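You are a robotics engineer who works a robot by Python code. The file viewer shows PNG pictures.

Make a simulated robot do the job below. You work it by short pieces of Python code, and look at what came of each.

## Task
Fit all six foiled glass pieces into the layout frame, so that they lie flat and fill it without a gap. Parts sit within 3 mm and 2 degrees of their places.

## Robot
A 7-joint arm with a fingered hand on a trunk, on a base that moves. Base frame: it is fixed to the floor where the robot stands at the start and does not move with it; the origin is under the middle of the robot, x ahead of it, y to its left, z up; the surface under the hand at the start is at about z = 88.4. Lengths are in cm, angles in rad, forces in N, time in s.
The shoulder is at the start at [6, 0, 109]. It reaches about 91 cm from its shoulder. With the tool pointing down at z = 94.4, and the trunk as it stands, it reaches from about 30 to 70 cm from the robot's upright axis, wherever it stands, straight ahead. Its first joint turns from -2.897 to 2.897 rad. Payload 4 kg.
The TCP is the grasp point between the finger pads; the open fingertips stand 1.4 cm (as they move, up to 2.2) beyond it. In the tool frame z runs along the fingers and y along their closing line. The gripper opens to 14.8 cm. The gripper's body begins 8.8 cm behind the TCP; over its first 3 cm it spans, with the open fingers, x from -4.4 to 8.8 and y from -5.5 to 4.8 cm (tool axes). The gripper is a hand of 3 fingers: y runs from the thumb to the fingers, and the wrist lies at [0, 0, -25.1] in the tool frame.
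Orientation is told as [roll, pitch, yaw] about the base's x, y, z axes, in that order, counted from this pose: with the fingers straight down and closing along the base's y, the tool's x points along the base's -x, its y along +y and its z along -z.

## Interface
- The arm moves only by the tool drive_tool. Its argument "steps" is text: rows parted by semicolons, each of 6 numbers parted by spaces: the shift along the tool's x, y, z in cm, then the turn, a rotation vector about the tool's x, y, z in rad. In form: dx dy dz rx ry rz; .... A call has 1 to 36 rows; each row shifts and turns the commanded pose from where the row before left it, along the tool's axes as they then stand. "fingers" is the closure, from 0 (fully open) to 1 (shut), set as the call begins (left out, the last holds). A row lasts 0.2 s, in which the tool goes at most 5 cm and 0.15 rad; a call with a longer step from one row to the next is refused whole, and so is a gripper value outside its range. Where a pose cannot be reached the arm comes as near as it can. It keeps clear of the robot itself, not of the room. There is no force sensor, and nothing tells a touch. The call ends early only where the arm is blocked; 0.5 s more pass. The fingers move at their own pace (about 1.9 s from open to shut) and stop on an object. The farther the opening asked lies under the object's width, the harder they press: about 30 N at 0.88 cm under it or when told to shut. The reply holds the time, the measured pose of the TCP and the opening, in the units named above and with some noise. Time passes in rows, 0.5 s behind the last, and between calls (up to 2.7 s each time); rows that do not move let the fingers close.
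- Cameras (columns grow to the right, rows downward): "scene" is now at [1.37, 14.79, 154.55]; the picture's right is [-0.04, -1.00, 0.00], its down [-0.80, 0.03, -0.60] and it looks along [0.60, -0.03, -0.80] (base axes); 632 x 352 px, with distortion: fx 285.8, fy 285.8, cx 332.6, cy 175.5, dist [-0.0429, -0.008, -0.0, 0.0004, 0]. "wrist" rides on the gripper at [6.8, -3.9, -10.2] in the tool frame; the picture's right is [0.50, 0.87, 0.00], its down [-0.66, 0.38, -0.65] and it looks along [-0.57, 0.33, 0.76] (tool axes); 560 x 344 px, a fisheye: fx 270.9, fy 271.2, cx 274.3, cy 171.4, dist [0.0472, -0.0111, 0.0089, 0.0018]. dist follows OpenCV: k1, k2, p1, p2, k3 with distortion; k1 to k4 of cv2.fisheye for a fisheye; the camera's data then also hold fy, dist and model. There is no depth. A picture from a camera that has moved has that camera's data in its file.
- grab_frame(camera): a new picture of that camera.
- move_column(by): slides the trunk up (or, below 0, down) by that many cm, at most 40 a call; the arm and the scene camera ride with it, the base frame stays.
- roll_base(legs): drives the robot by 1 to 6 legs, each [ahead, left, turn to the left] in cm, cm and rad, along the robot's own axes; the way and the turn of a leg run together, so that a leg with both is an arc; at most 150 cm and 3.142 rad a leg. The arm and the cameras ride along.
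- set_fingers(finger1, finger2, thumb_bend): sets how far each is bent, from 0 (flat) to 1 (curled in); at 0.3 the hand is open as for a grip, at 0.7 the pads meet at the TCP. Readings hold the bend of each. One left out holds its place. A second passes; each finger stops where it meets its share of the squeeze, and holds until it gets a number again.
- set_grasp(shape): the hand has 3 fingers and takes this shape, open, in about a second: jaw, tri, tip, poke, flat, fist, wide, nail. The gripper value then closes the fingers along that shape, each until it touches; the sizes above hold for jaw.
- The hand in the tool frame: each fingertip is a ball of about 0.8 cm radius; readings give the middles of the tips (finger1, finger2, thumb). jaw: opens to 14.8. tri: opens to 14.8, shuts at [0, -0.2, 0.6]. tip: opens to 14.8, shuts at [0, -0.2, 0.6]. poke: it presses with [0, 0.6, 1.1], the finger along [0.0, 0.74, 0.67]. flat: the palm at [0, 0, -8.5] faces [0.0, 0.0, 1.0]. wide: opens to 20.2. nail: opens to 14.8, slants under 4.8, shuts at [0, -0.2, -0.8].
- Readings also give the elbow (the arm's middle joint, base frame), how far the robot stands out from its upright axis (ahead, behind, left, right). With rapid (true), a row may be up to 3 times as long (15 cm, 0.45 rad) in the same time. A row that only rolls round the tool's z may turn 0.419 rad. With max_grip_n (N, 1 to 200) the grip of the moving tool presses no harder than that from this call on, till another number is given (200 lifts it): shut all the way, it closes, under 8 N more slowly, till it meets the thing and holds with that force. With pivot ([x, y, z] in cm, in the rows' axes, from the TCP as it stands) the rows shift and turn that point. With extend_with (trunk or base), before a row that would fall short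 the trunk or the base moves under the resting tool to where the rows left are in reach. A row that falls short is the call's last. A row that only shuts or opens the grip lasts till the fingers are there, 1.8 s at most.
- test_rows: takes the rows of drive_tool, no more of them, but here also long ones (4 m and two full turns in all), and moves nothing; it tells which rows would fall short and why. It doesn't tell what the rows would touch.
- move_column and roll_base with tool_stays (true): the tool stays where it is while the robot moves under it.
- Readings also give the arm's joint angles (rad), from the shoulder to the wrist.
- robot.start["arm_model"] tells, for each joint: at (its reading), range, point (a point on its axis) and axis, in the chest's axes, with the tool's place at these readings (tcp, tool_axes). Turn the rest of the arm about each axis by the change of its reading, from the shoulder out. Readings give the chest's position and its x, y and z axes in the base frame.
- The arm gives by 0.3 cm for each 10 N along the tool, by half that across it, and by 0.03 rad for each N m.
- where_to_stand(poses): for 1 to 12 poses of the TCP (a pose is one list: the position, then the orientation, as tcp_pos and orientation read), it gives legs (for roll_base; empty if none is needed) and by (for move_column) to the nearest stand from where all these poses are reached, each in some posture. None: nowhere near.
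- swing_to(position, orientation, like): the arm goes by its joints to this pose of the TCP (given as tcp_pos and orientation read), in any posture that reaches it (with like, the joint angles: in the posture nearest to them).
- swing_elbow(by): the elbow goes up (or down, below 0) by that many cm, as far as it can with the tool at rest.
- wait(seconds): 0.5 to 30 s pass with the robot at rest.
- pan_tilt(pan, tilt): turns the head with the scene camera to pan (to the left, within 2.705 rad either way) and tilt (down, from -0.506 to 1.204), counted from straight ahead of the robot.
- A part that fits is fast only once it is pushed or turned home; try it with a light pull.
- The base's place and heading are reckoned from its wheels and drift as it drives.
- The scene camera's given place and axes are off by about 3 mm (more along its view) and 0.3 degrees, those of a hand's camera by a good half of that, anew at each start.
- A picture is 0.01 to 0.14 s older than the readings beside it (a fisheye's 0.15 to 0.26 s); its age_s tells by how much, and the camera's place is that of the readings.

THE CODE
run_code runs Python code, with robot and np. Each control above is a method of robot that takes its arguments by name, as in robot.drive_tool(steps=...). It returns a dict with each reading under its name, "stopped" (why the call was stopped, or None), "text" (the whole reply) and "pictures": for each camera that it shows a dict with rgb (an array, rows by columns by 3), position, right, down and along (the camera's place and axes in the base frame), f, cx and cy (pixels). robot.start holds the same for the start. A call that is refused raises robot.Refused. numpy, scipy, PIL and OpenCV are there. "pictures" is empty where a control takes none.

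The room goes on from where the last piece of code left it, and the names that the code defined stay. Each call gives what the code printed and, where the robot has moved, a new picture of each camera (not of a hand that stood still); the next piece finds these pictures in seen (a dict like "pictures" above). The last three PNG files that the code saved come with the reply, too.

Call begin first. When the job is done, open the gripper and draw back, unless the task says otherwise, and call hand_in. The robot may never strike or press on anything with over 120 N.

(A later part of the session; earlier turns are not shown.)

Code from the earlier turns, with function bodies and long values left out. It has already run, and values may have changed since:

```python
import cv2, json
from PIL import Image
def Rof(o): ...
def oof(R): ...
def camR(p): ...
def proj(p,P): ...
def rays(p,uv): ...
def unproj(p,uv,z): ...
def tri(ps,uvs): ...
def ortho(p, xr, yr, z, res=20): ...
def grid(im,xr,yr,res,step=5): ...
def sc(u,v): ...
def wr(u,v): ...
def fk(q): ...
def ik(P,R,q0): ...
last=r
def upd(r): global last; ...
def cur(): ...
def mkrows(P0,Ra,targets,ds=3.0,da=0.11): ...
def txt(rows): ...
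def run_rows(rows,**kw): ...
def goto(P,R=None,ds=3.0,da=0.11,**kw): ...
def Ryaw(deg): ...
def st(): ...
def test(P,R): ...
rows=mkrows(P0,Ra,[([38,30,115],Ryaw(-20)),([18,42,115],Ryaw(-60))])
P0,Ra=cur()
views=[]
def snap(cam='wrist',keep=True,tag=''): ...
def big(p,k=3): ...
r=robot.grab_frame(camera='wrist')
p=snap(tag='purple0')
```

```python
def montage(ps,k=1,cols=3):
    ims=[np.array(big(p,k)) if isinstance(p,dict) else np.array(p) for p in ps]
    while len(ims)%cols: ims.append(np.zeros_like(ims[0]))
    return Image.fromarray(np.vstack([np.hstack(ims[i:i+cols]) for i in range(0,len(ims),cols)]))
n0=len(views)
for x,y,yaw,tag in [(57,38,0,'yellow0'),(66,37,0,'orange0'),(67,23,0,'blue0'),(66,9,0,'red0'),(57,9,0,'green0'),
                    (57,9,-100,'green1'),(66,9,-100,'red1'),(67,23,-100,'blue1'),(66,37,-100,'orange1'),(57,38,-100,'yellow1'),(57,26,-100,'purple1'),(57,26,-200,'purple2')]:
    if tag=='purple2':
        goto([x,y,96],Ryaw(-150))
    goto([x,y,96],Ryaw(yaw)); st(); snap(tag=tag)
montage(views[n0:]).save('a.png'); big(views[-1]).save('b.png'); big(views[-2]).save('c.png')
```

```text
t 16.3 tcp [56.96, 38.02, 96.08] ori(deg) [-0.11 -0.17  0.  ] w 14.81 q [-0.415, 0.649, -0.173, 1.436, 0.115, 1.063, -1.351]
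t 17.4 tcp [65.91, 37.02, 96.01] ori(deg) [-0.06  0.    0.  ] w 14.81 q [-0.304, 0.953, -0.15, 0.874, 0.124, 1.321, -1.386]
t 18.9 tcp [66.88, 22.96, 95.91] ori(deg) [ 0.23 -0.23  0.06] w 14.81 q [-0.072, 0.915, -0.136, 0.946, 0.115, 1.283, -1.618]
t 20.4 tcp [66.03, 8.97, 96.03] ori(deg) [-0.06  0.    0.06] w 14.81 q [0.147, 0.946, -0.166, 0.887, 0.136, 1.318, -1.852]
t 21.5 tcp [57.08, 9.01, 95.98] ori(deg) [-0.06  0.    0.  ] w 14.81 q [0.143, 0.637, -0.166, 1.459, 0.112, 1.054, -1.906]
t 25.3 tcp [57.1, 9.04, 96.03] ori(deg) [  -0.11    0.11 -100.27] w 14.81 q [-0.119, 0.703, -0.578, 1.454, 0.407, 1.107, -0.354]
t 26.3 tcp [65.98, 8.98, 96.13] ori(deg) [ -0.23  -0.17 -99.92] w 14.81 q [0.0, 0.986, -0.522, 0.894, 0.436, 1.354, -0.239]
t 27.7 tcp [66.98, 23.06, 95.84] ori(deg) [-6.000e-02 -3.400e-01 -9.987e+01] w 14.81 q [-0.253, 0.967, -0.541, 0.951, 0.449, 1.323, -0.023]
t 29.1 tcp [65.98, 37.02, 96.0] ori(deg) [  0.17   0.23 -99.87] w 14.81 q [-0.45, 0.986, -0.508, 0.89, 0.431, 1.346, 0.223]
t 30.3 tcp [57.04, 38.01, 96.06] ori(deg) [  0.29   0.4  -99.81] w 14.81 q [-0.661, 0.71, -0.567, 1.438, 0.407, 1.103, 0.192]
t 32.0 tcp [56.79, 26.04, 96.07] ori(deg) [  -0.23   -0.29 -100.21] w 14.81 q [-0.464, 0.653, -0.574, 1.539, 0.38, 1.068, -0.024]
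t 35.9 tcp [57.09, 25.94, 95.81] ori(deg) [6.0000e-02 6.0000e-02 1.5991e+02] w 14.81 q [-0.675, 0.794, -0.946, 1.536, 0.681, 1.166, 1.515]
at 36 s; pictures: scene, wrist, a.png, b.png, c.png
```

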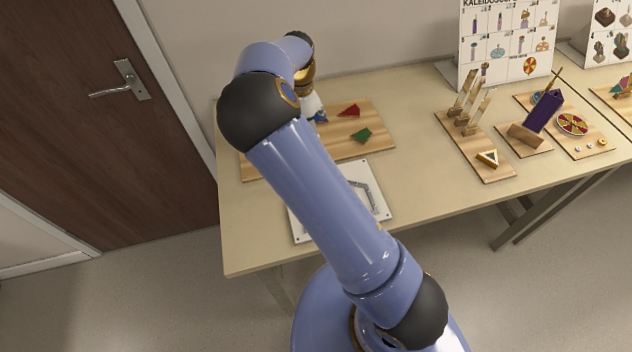

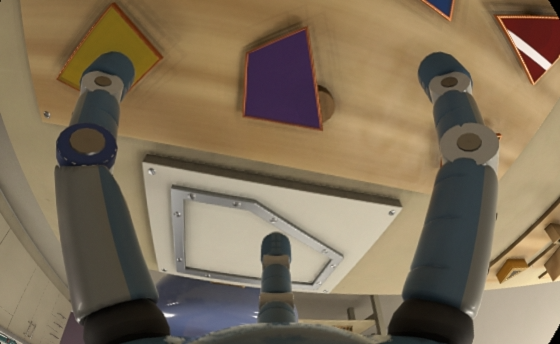

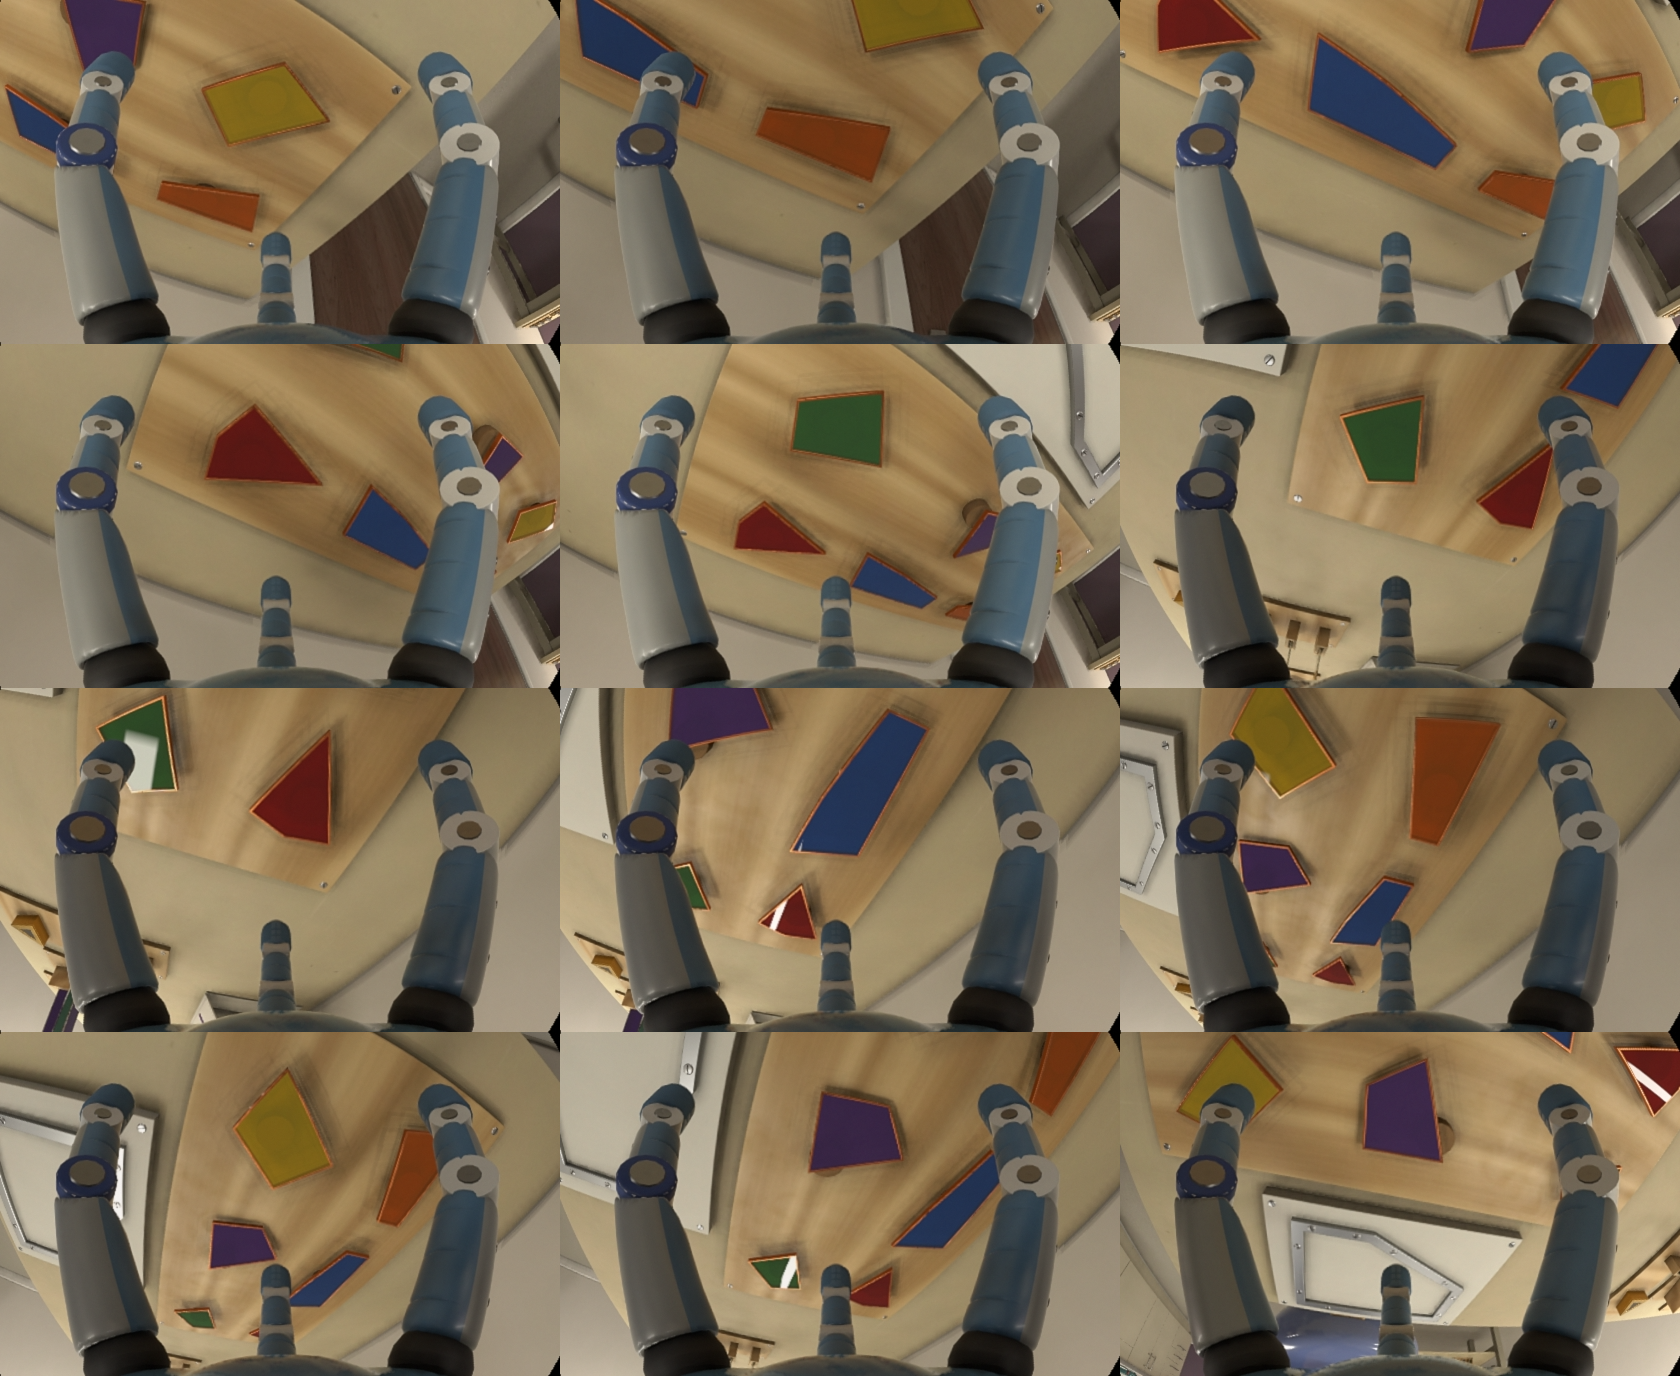

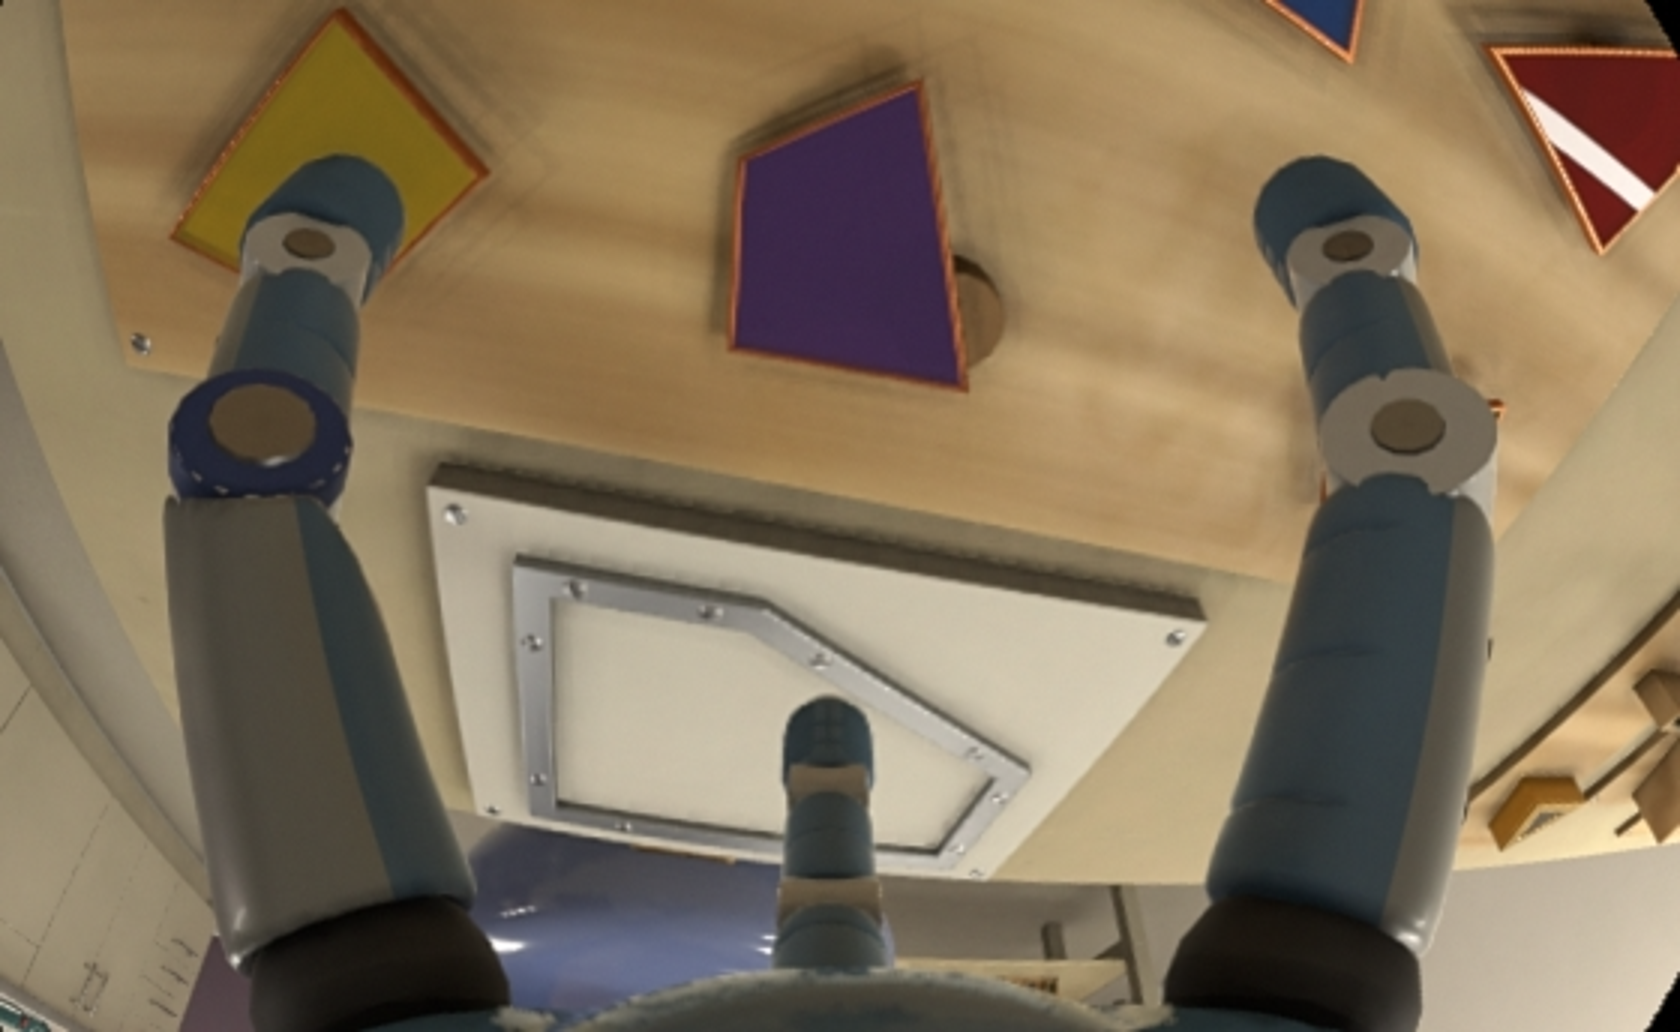

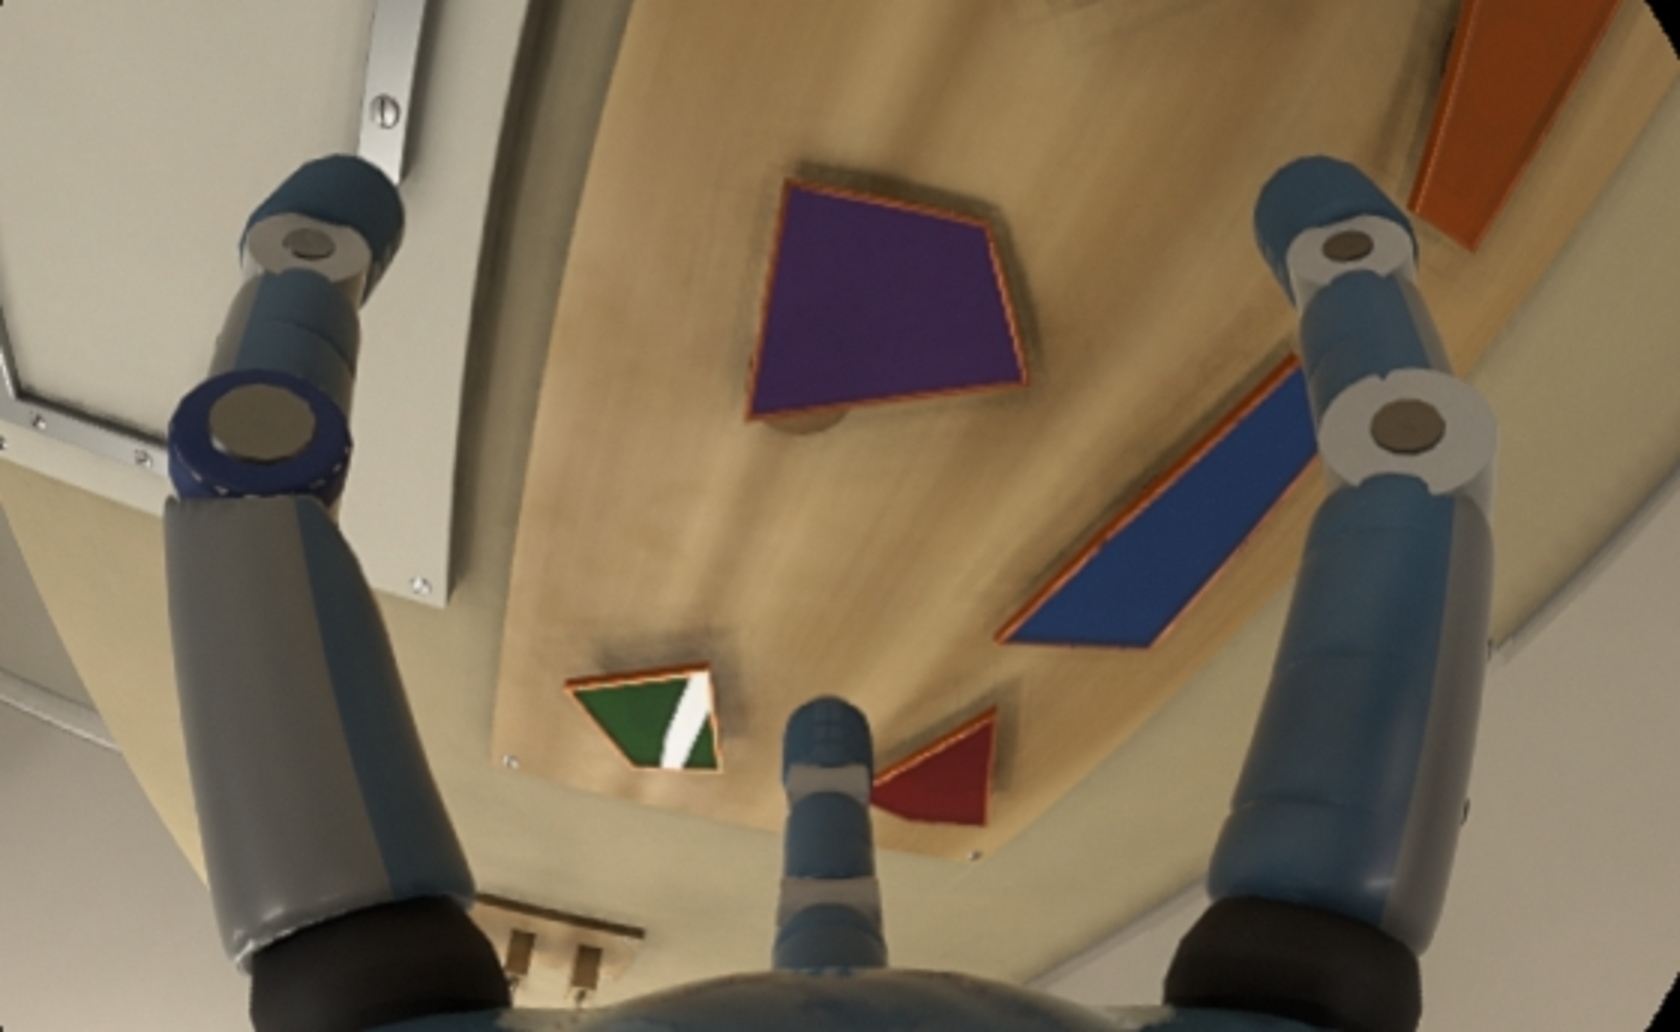

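```python
n0=len(views)
for x,y,z,yaw,tag in [(57,9,97,-200,'green2'),(57,38,97,-200,'yellow2'),(42,24,100,-200,'f0'),(43,30,95,-200,'f1'),(40,18,95,-150,'f2'),(39,24,100,-110,'f3'),(36,29,95,-70,'f4'),(36,19,95,-30,'f5'),(39,24,100,-30,'f6'),(43,29,95,0,'f7'),(39,25,100,50,'f8'),(57,26,95,60,'purple3')]:
    goto([x,y,z],Ryaw(yaw)); st(); snap(tag=tag)
montage(views[n0:]).save('a.png'); big(views[-1]).save('b.png'); big(views[-3]).save('c.png')
```

```text
t 37.6 tcp [57.14, 8.87, 97.04] ori(deg) [6.0000e-02 1.7000e-01 1.6026e+02] w 14.81 q [-0.318, 0.819, -0.942, 1.445, 0.679, 1.222, 1.208]
t 40.1 tcp [56.87, 38.24, 97.02] ori(deg) [ -0.23   0.17 160.26] w 14.81 q [-0.871, 0.829, -0.951, 1.428, 0.691, 1.232, 1.765]
t 41.9 tcp [41.97, 24.07, 99.96] ori(deg) [ -0.29   0.   159.68] w 14.81 q [-1.148, 0.351, -1.279, 2.094, 0.412, 0.981, 1.573]
t 43.0 tcp [42.92, 29.71, 95.09] ori(deg) [  0.23  -0.17 159.63] w 14.81 q [-1.121, 0.492, -1.11, 2.093, 0.564, 0.902, 1.611]
t 45.0 tcp [40.15, 17.98, 95.12] ori(deg) [-2.300e-01  1.100e-01 -1.496e+02] w 14.81 q [-0.738, 0.3, -0.967, 2.211, 0.356, 0.789, 0.576]
t 46.8 tcp [39.04, 24.04, 100.03] ori(deg) [   0.46   -0.34 -109.78] w 14.81 q [-0.89, 0.079, -0.862, 2.196, 0.065, 0.894, 0.333]
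t 48.6 tcp [35.92, 28.93, 94.78] ori(deg) [ -0.34  -0.17 -70.19] w 14.81 q [-0.885, 0.129, -0.698, 2.334, 0.124, 0.717, -0.248]
t 50.4 tcp [36.04, 19.21, 94.93] ori(deg) [  0.23   0.4  -29.85] w 14.81 q [-0.581, 0.108, -0.723, 2.351, 0.119, 0.717, -1.279]
t 51.5 tcp [39.02, 23.79, 100.19] ori(deg) [  0.17  -0.29 -30.08] w 14.81 q [-0.684, 0.058, -0.654, 2.194, 0.042, 0.899, -1.044]
t 53.0 tcp [42.93, 29.11, 95.0] ori(deg) [-0.06  0.52 -0.17] w 14.81 q [-0.695, 0.312, -0.585, 2.098, 0.236, 0.801, -1.606]
t 55.0 tcp [38.92, 25.08, 99.82] ori(deg) [-0.06 -0.52 49.9 ] w 14.81 q [-0.565, 0.061, -0.501, 2.196, 0.042, 0.887, -2.405]
t 56.9 tcp [57.11, 25.95, 95.07] ori(deg) [-0.17  0.4  60.1 ] w 14.81 q [-0.354, 0.635, -0.405, 1.543, 0.269, 1.021, -2.744]
at 57 s; pictures: scene, wrist, a.png, b.png, c.png
```

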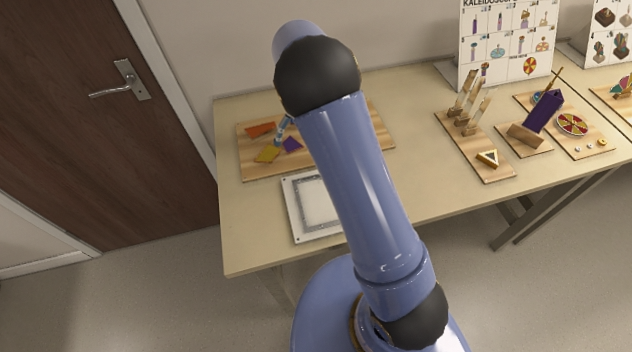

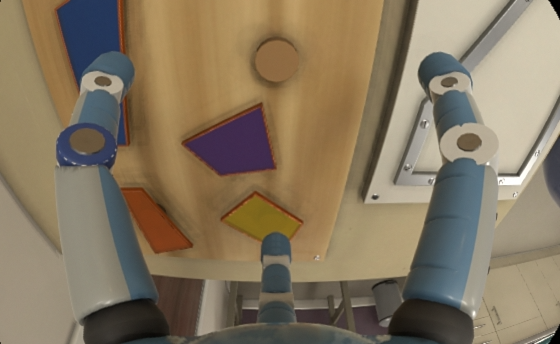

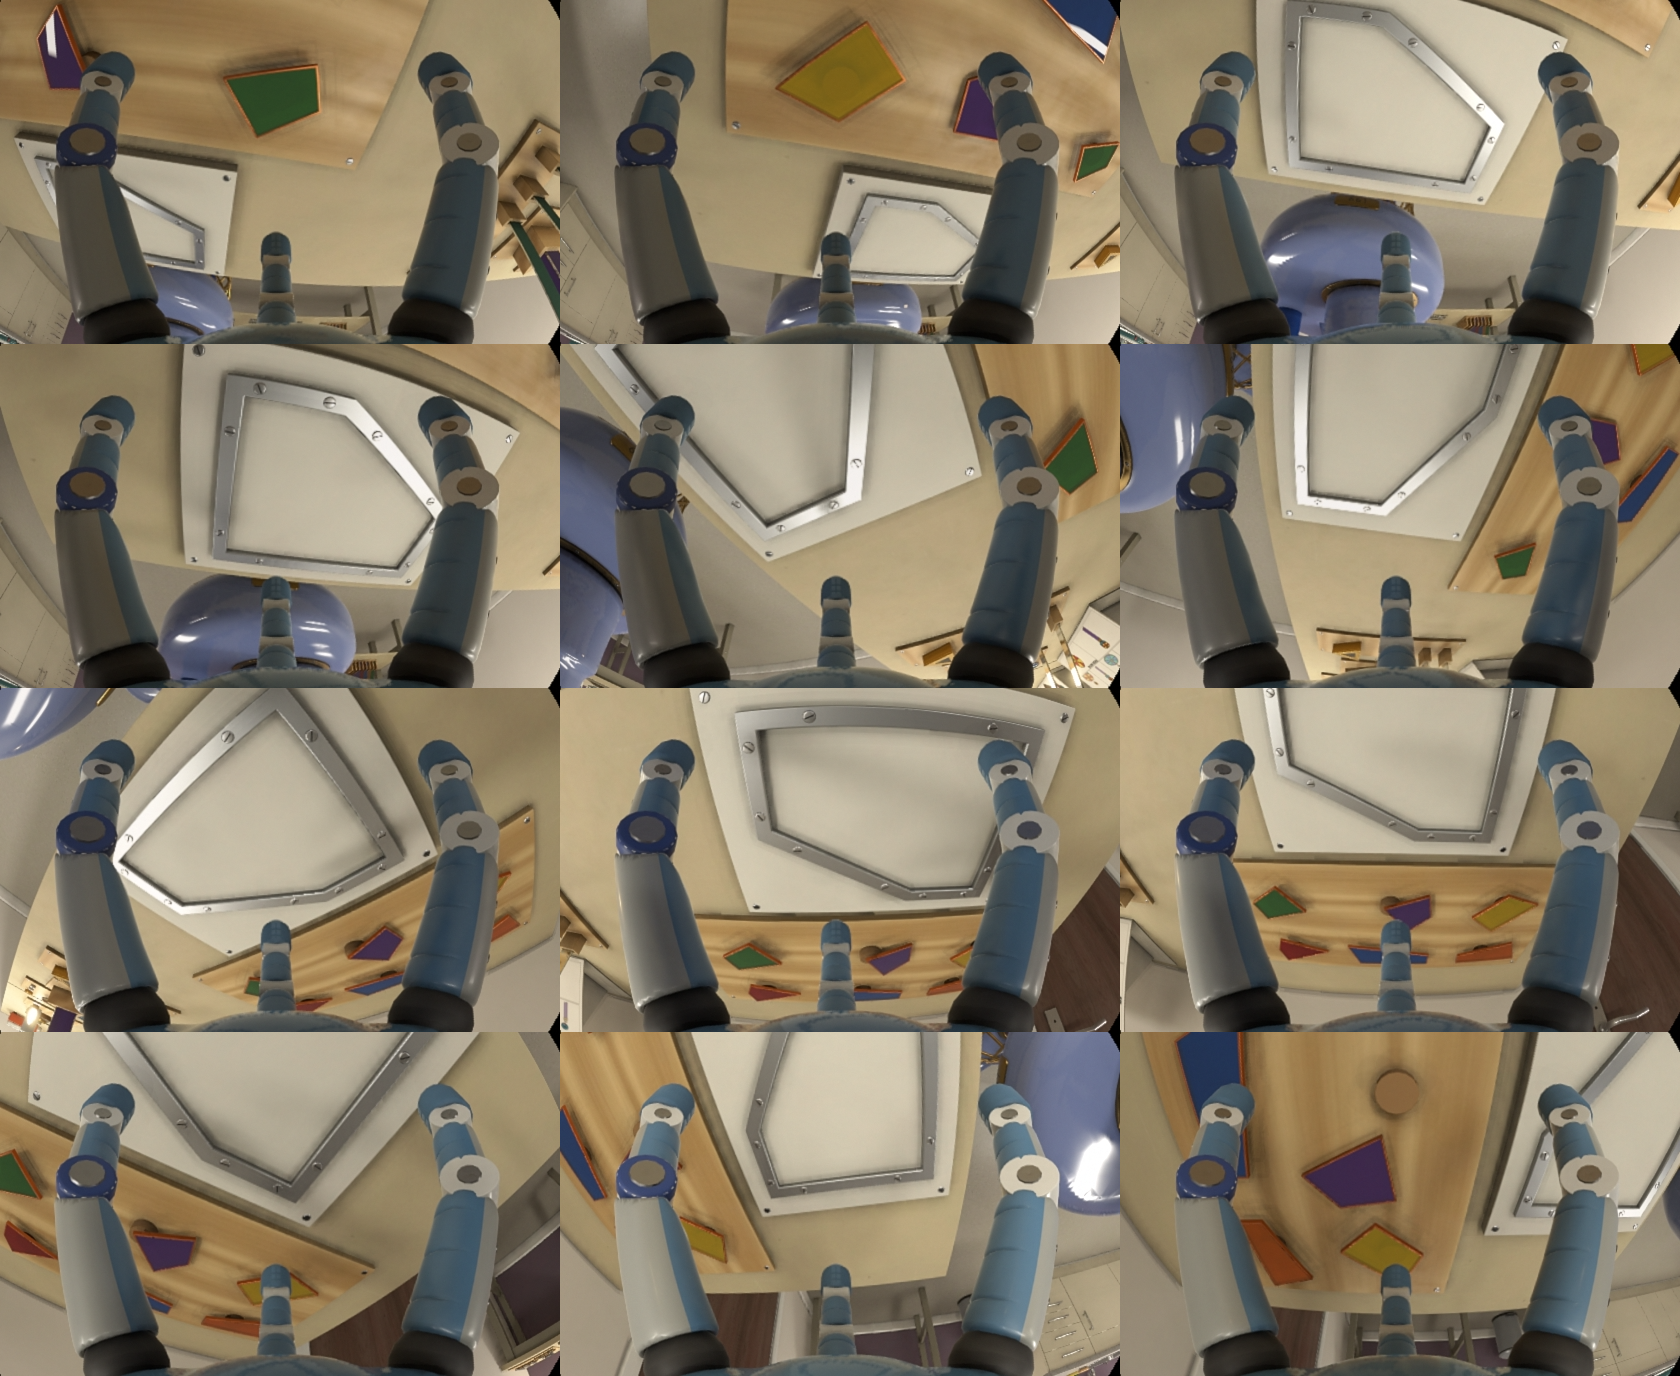

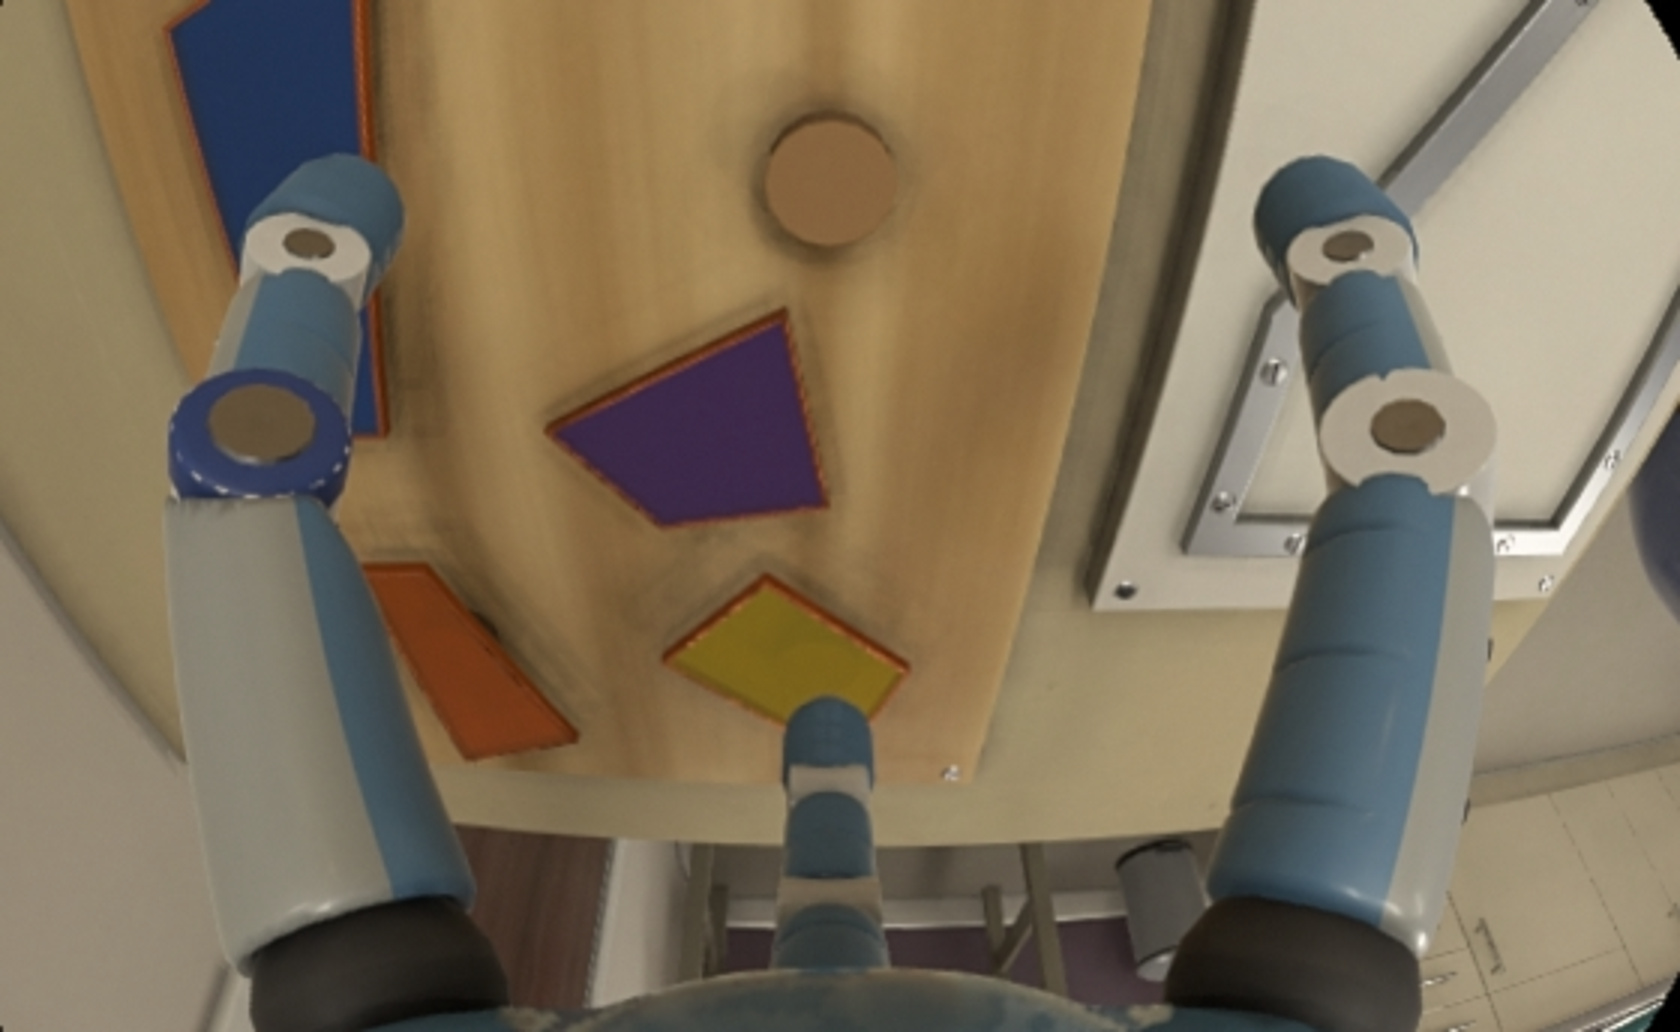

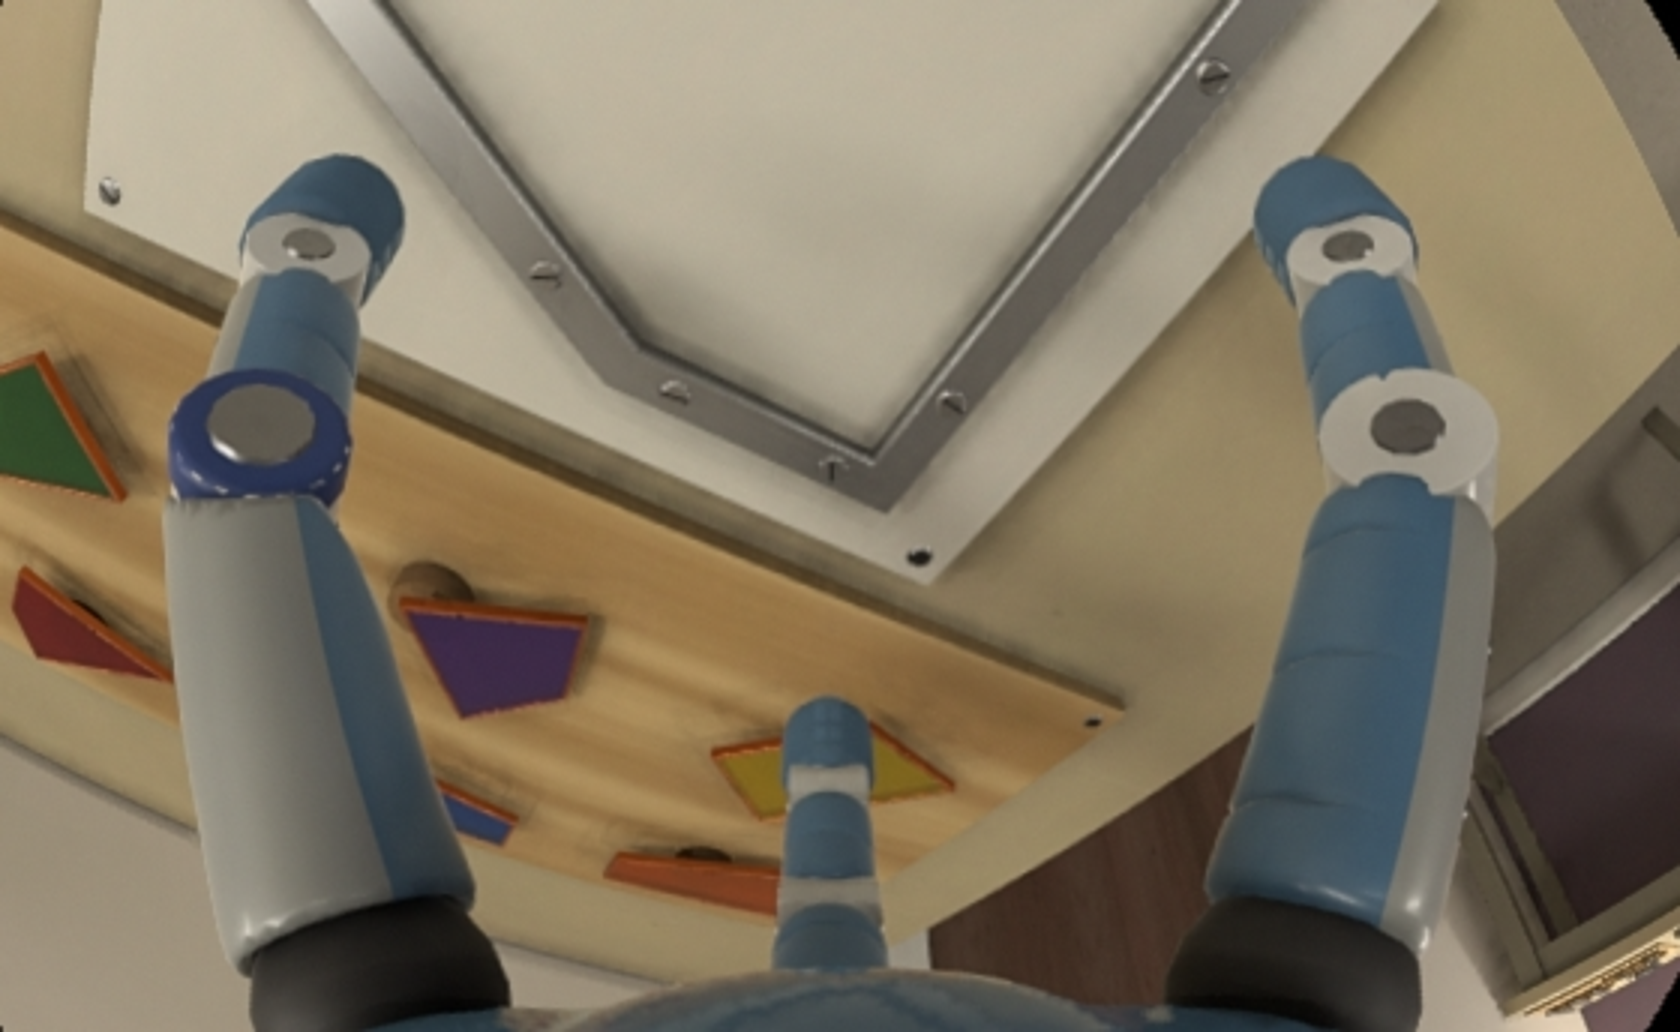

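```python
V={p['tag']:p for p in views}
def T(*a):
    X,e=tri([V[t] for t,u,v in a],[wr(u,v) for t,u,v in a]); return np.round(X,2),np.round(np.abs(e).max(),2)
print('c1',T(('purple0',705,190),('purple1',748,419),('purple2',966,390)))
print('c2',T(('purple0',944,256),('purple1',788,182),('purple2',729,349)))
print('c3',T(('purple0',862,404),('purple1',990,228),('purple2',740,159)))
print('c4',T(('purple0',703,439),('purple1',1027,383),('purple2',921,84)))
print('plate screw FL',T(('purple2',455,514),('purple3',1126,590),('f7',919,557)))
print('plate corner FL',T(('purple2',428,486),('purple3',1093,608),('f7',931,585)))
print('frame outer FL',T(('purple2',515,563),('purple3',1187,555),('f7',889,511)))
print('board screw',T(('purple2',141,343),('purple3',951,773),('f7',1093,722)))
print('yellow',T(('purple2',488,175),('purple3',766,578),('purple0',1050,488)))
for z in [89.2,89.6,90,90.5]:
    print(z,np.round(unproj(V['purple3'],[wr(786,315),wr(828,507),wr(662,527),wr(547,432),wr(830,182)],z)[:,:2],2).tolist())
for t in ['purple0','yellow0','blue0','green0','purple1','purple2','green2','yellow2','f4','f5','f6','f7']:
    pass
xr=(52,66);yr=(19,35)
ims=[grid(ortho(V[t],xr,yr,90.0,30),xr,yr,30,2) for t in ['purple0','purple1','purple2','f4','f5','f6','f7','purple3']]
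montage(ims,cols=4).save('a.png')
```

```text
c1 (array([55.99, 22.59, 90.64]), np.float64(1.12))
c2 (array([55.22, 27.92, 89.25]), np.float64(1.48))
c3 (array([59.73, 28.39, 89.02]), np.float64(2.31))
c4 (array([62.15, 25.22, 89.72]), np.float64(3.32))
plate screw FL (array([48.13, 35.33, 88.88]), np.float64(4.2))
plate corner FL (array([48.95, 36.23, 88.75]), np.float64(4.06))
frame outer FL (array([46.84, 33.44, 89.33]), np.float64(4.36))
board screw (array([52.39, 46.27, 88.19]), np.float64(4.68))
yellow (array([58.79, 33.83, 89.65]), np.float64(3.5))
89.2 [[57.76, 26.21], [56.82, 31.69], [61.26, 32.39], [63.82, 29.27], [56.82, 23.18]]
89.6 [[57.74, 26.01], [56.82, 31.36], [61.15, 32.04], [63.65, 28.99], [56.82, 23.06]]
90 [[57.72, 25.82], [56.82, 31.03], [61.04, 31.69], [63.48, 28.72], [56.82, 22.94]]
90.5 [[57.7, 25.57], [56.83, 30.61], [60.91, 31.25], [63.27, 28.38], [56.83, 22.78]]
at 57 s; pictures: a.png
```

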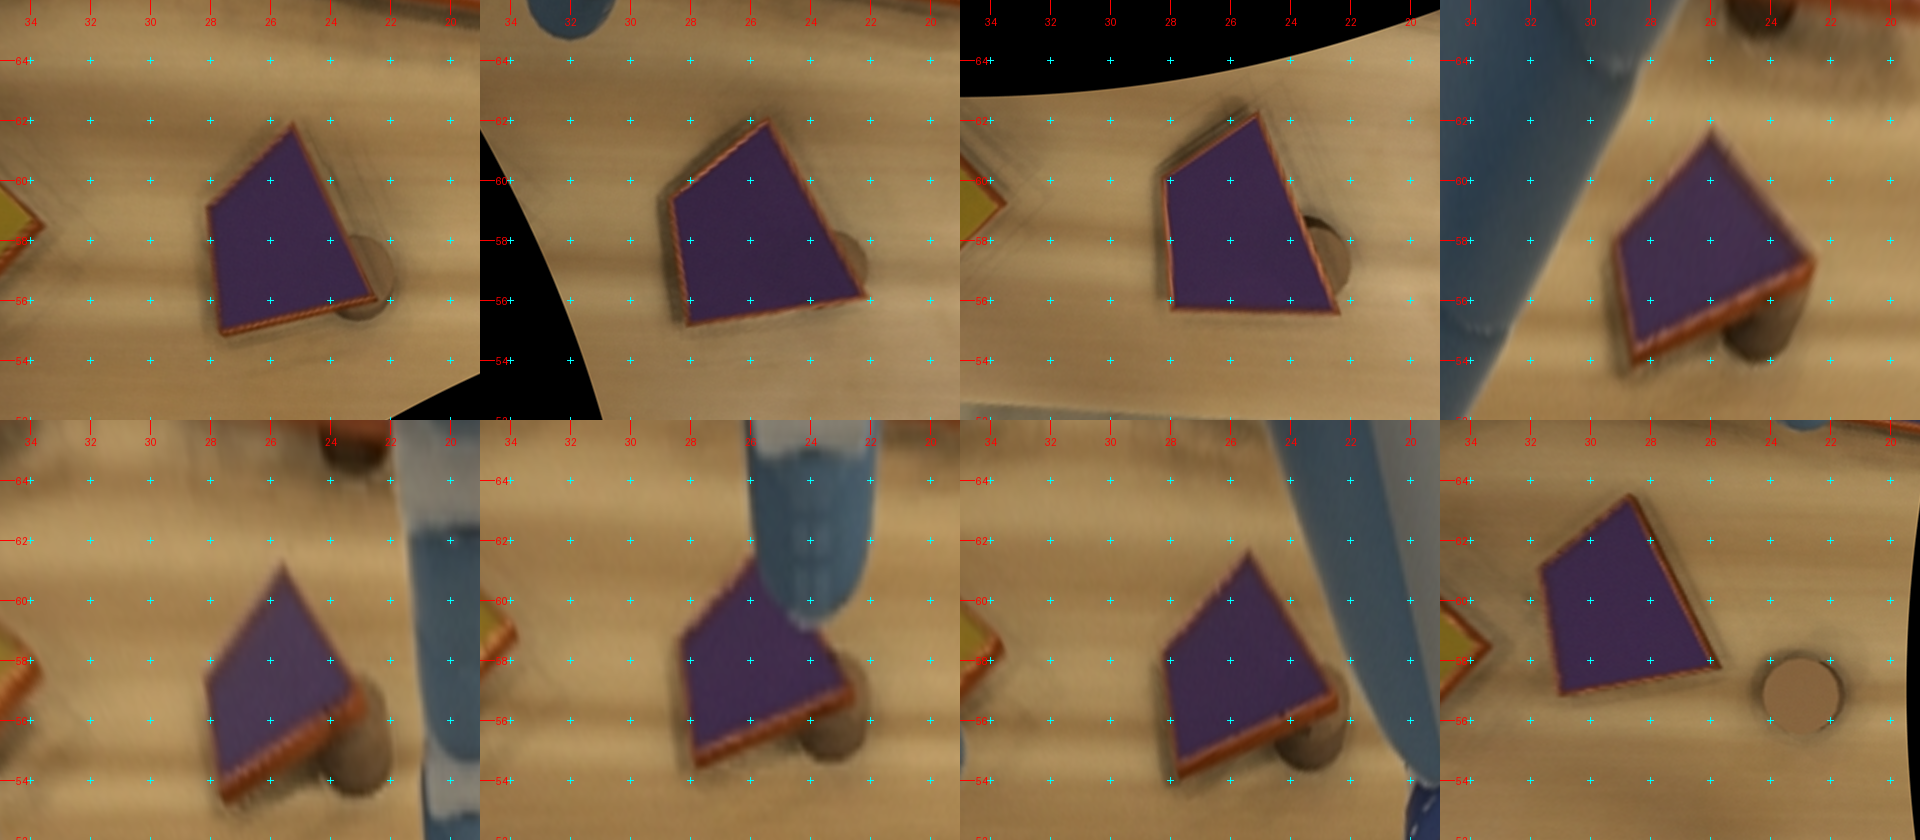

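```python
FM=np.zeros((344,560),np.uint8)
for poly in [[(340,150),(405,200),(370,300),(362,400),(355,450),(345,510),(385,600),(480,900),(515,1032),(240,1032),(215,940),(160,510),(165,440),(200,375),(238,250),(270,185),(300,160)],
 [(1320,150),(1275,170),(1250,210),(1295,310),(1315,450),(1325,490),(1280,600),(1205,890),(1160,1032),(1430,1032),(1435,950),(1500,540),(1502,420),(1450,370),(1415,220),(1370,170)],
 [(828,692),(795,705),(778,740),(770,1032),(892,1032),(878,740),(860,705)],[(400,1032),(830,960),(1250,1032)]]:
    cv2.fillPoly(FM,[np.round(np.array(poly)/3).astype(np.int32)],1)
FM=cv2.dilate(FM,np.ones((7,7),np.uint8))
xr=(52,74);yr=(2,46)
ims=[grid(ortho(V[t],xr,yr,90.0,20),xr,yr,20,2) for t in ['yellow0','orange1','blue0','blue1','red0','green0']]
montage(ims,cols=2).save('a.png')
xr=(28,50);yr=(10,38)
ims=[grid(ortho(V[t],xr,yr,89.6,30),xr,yr,30,2) for t in ['f0','f1','f4','f5']]
montage(ims,cols=2).save('b.png')
```

```text
at 57 s; pictures: a.png, b.png
```

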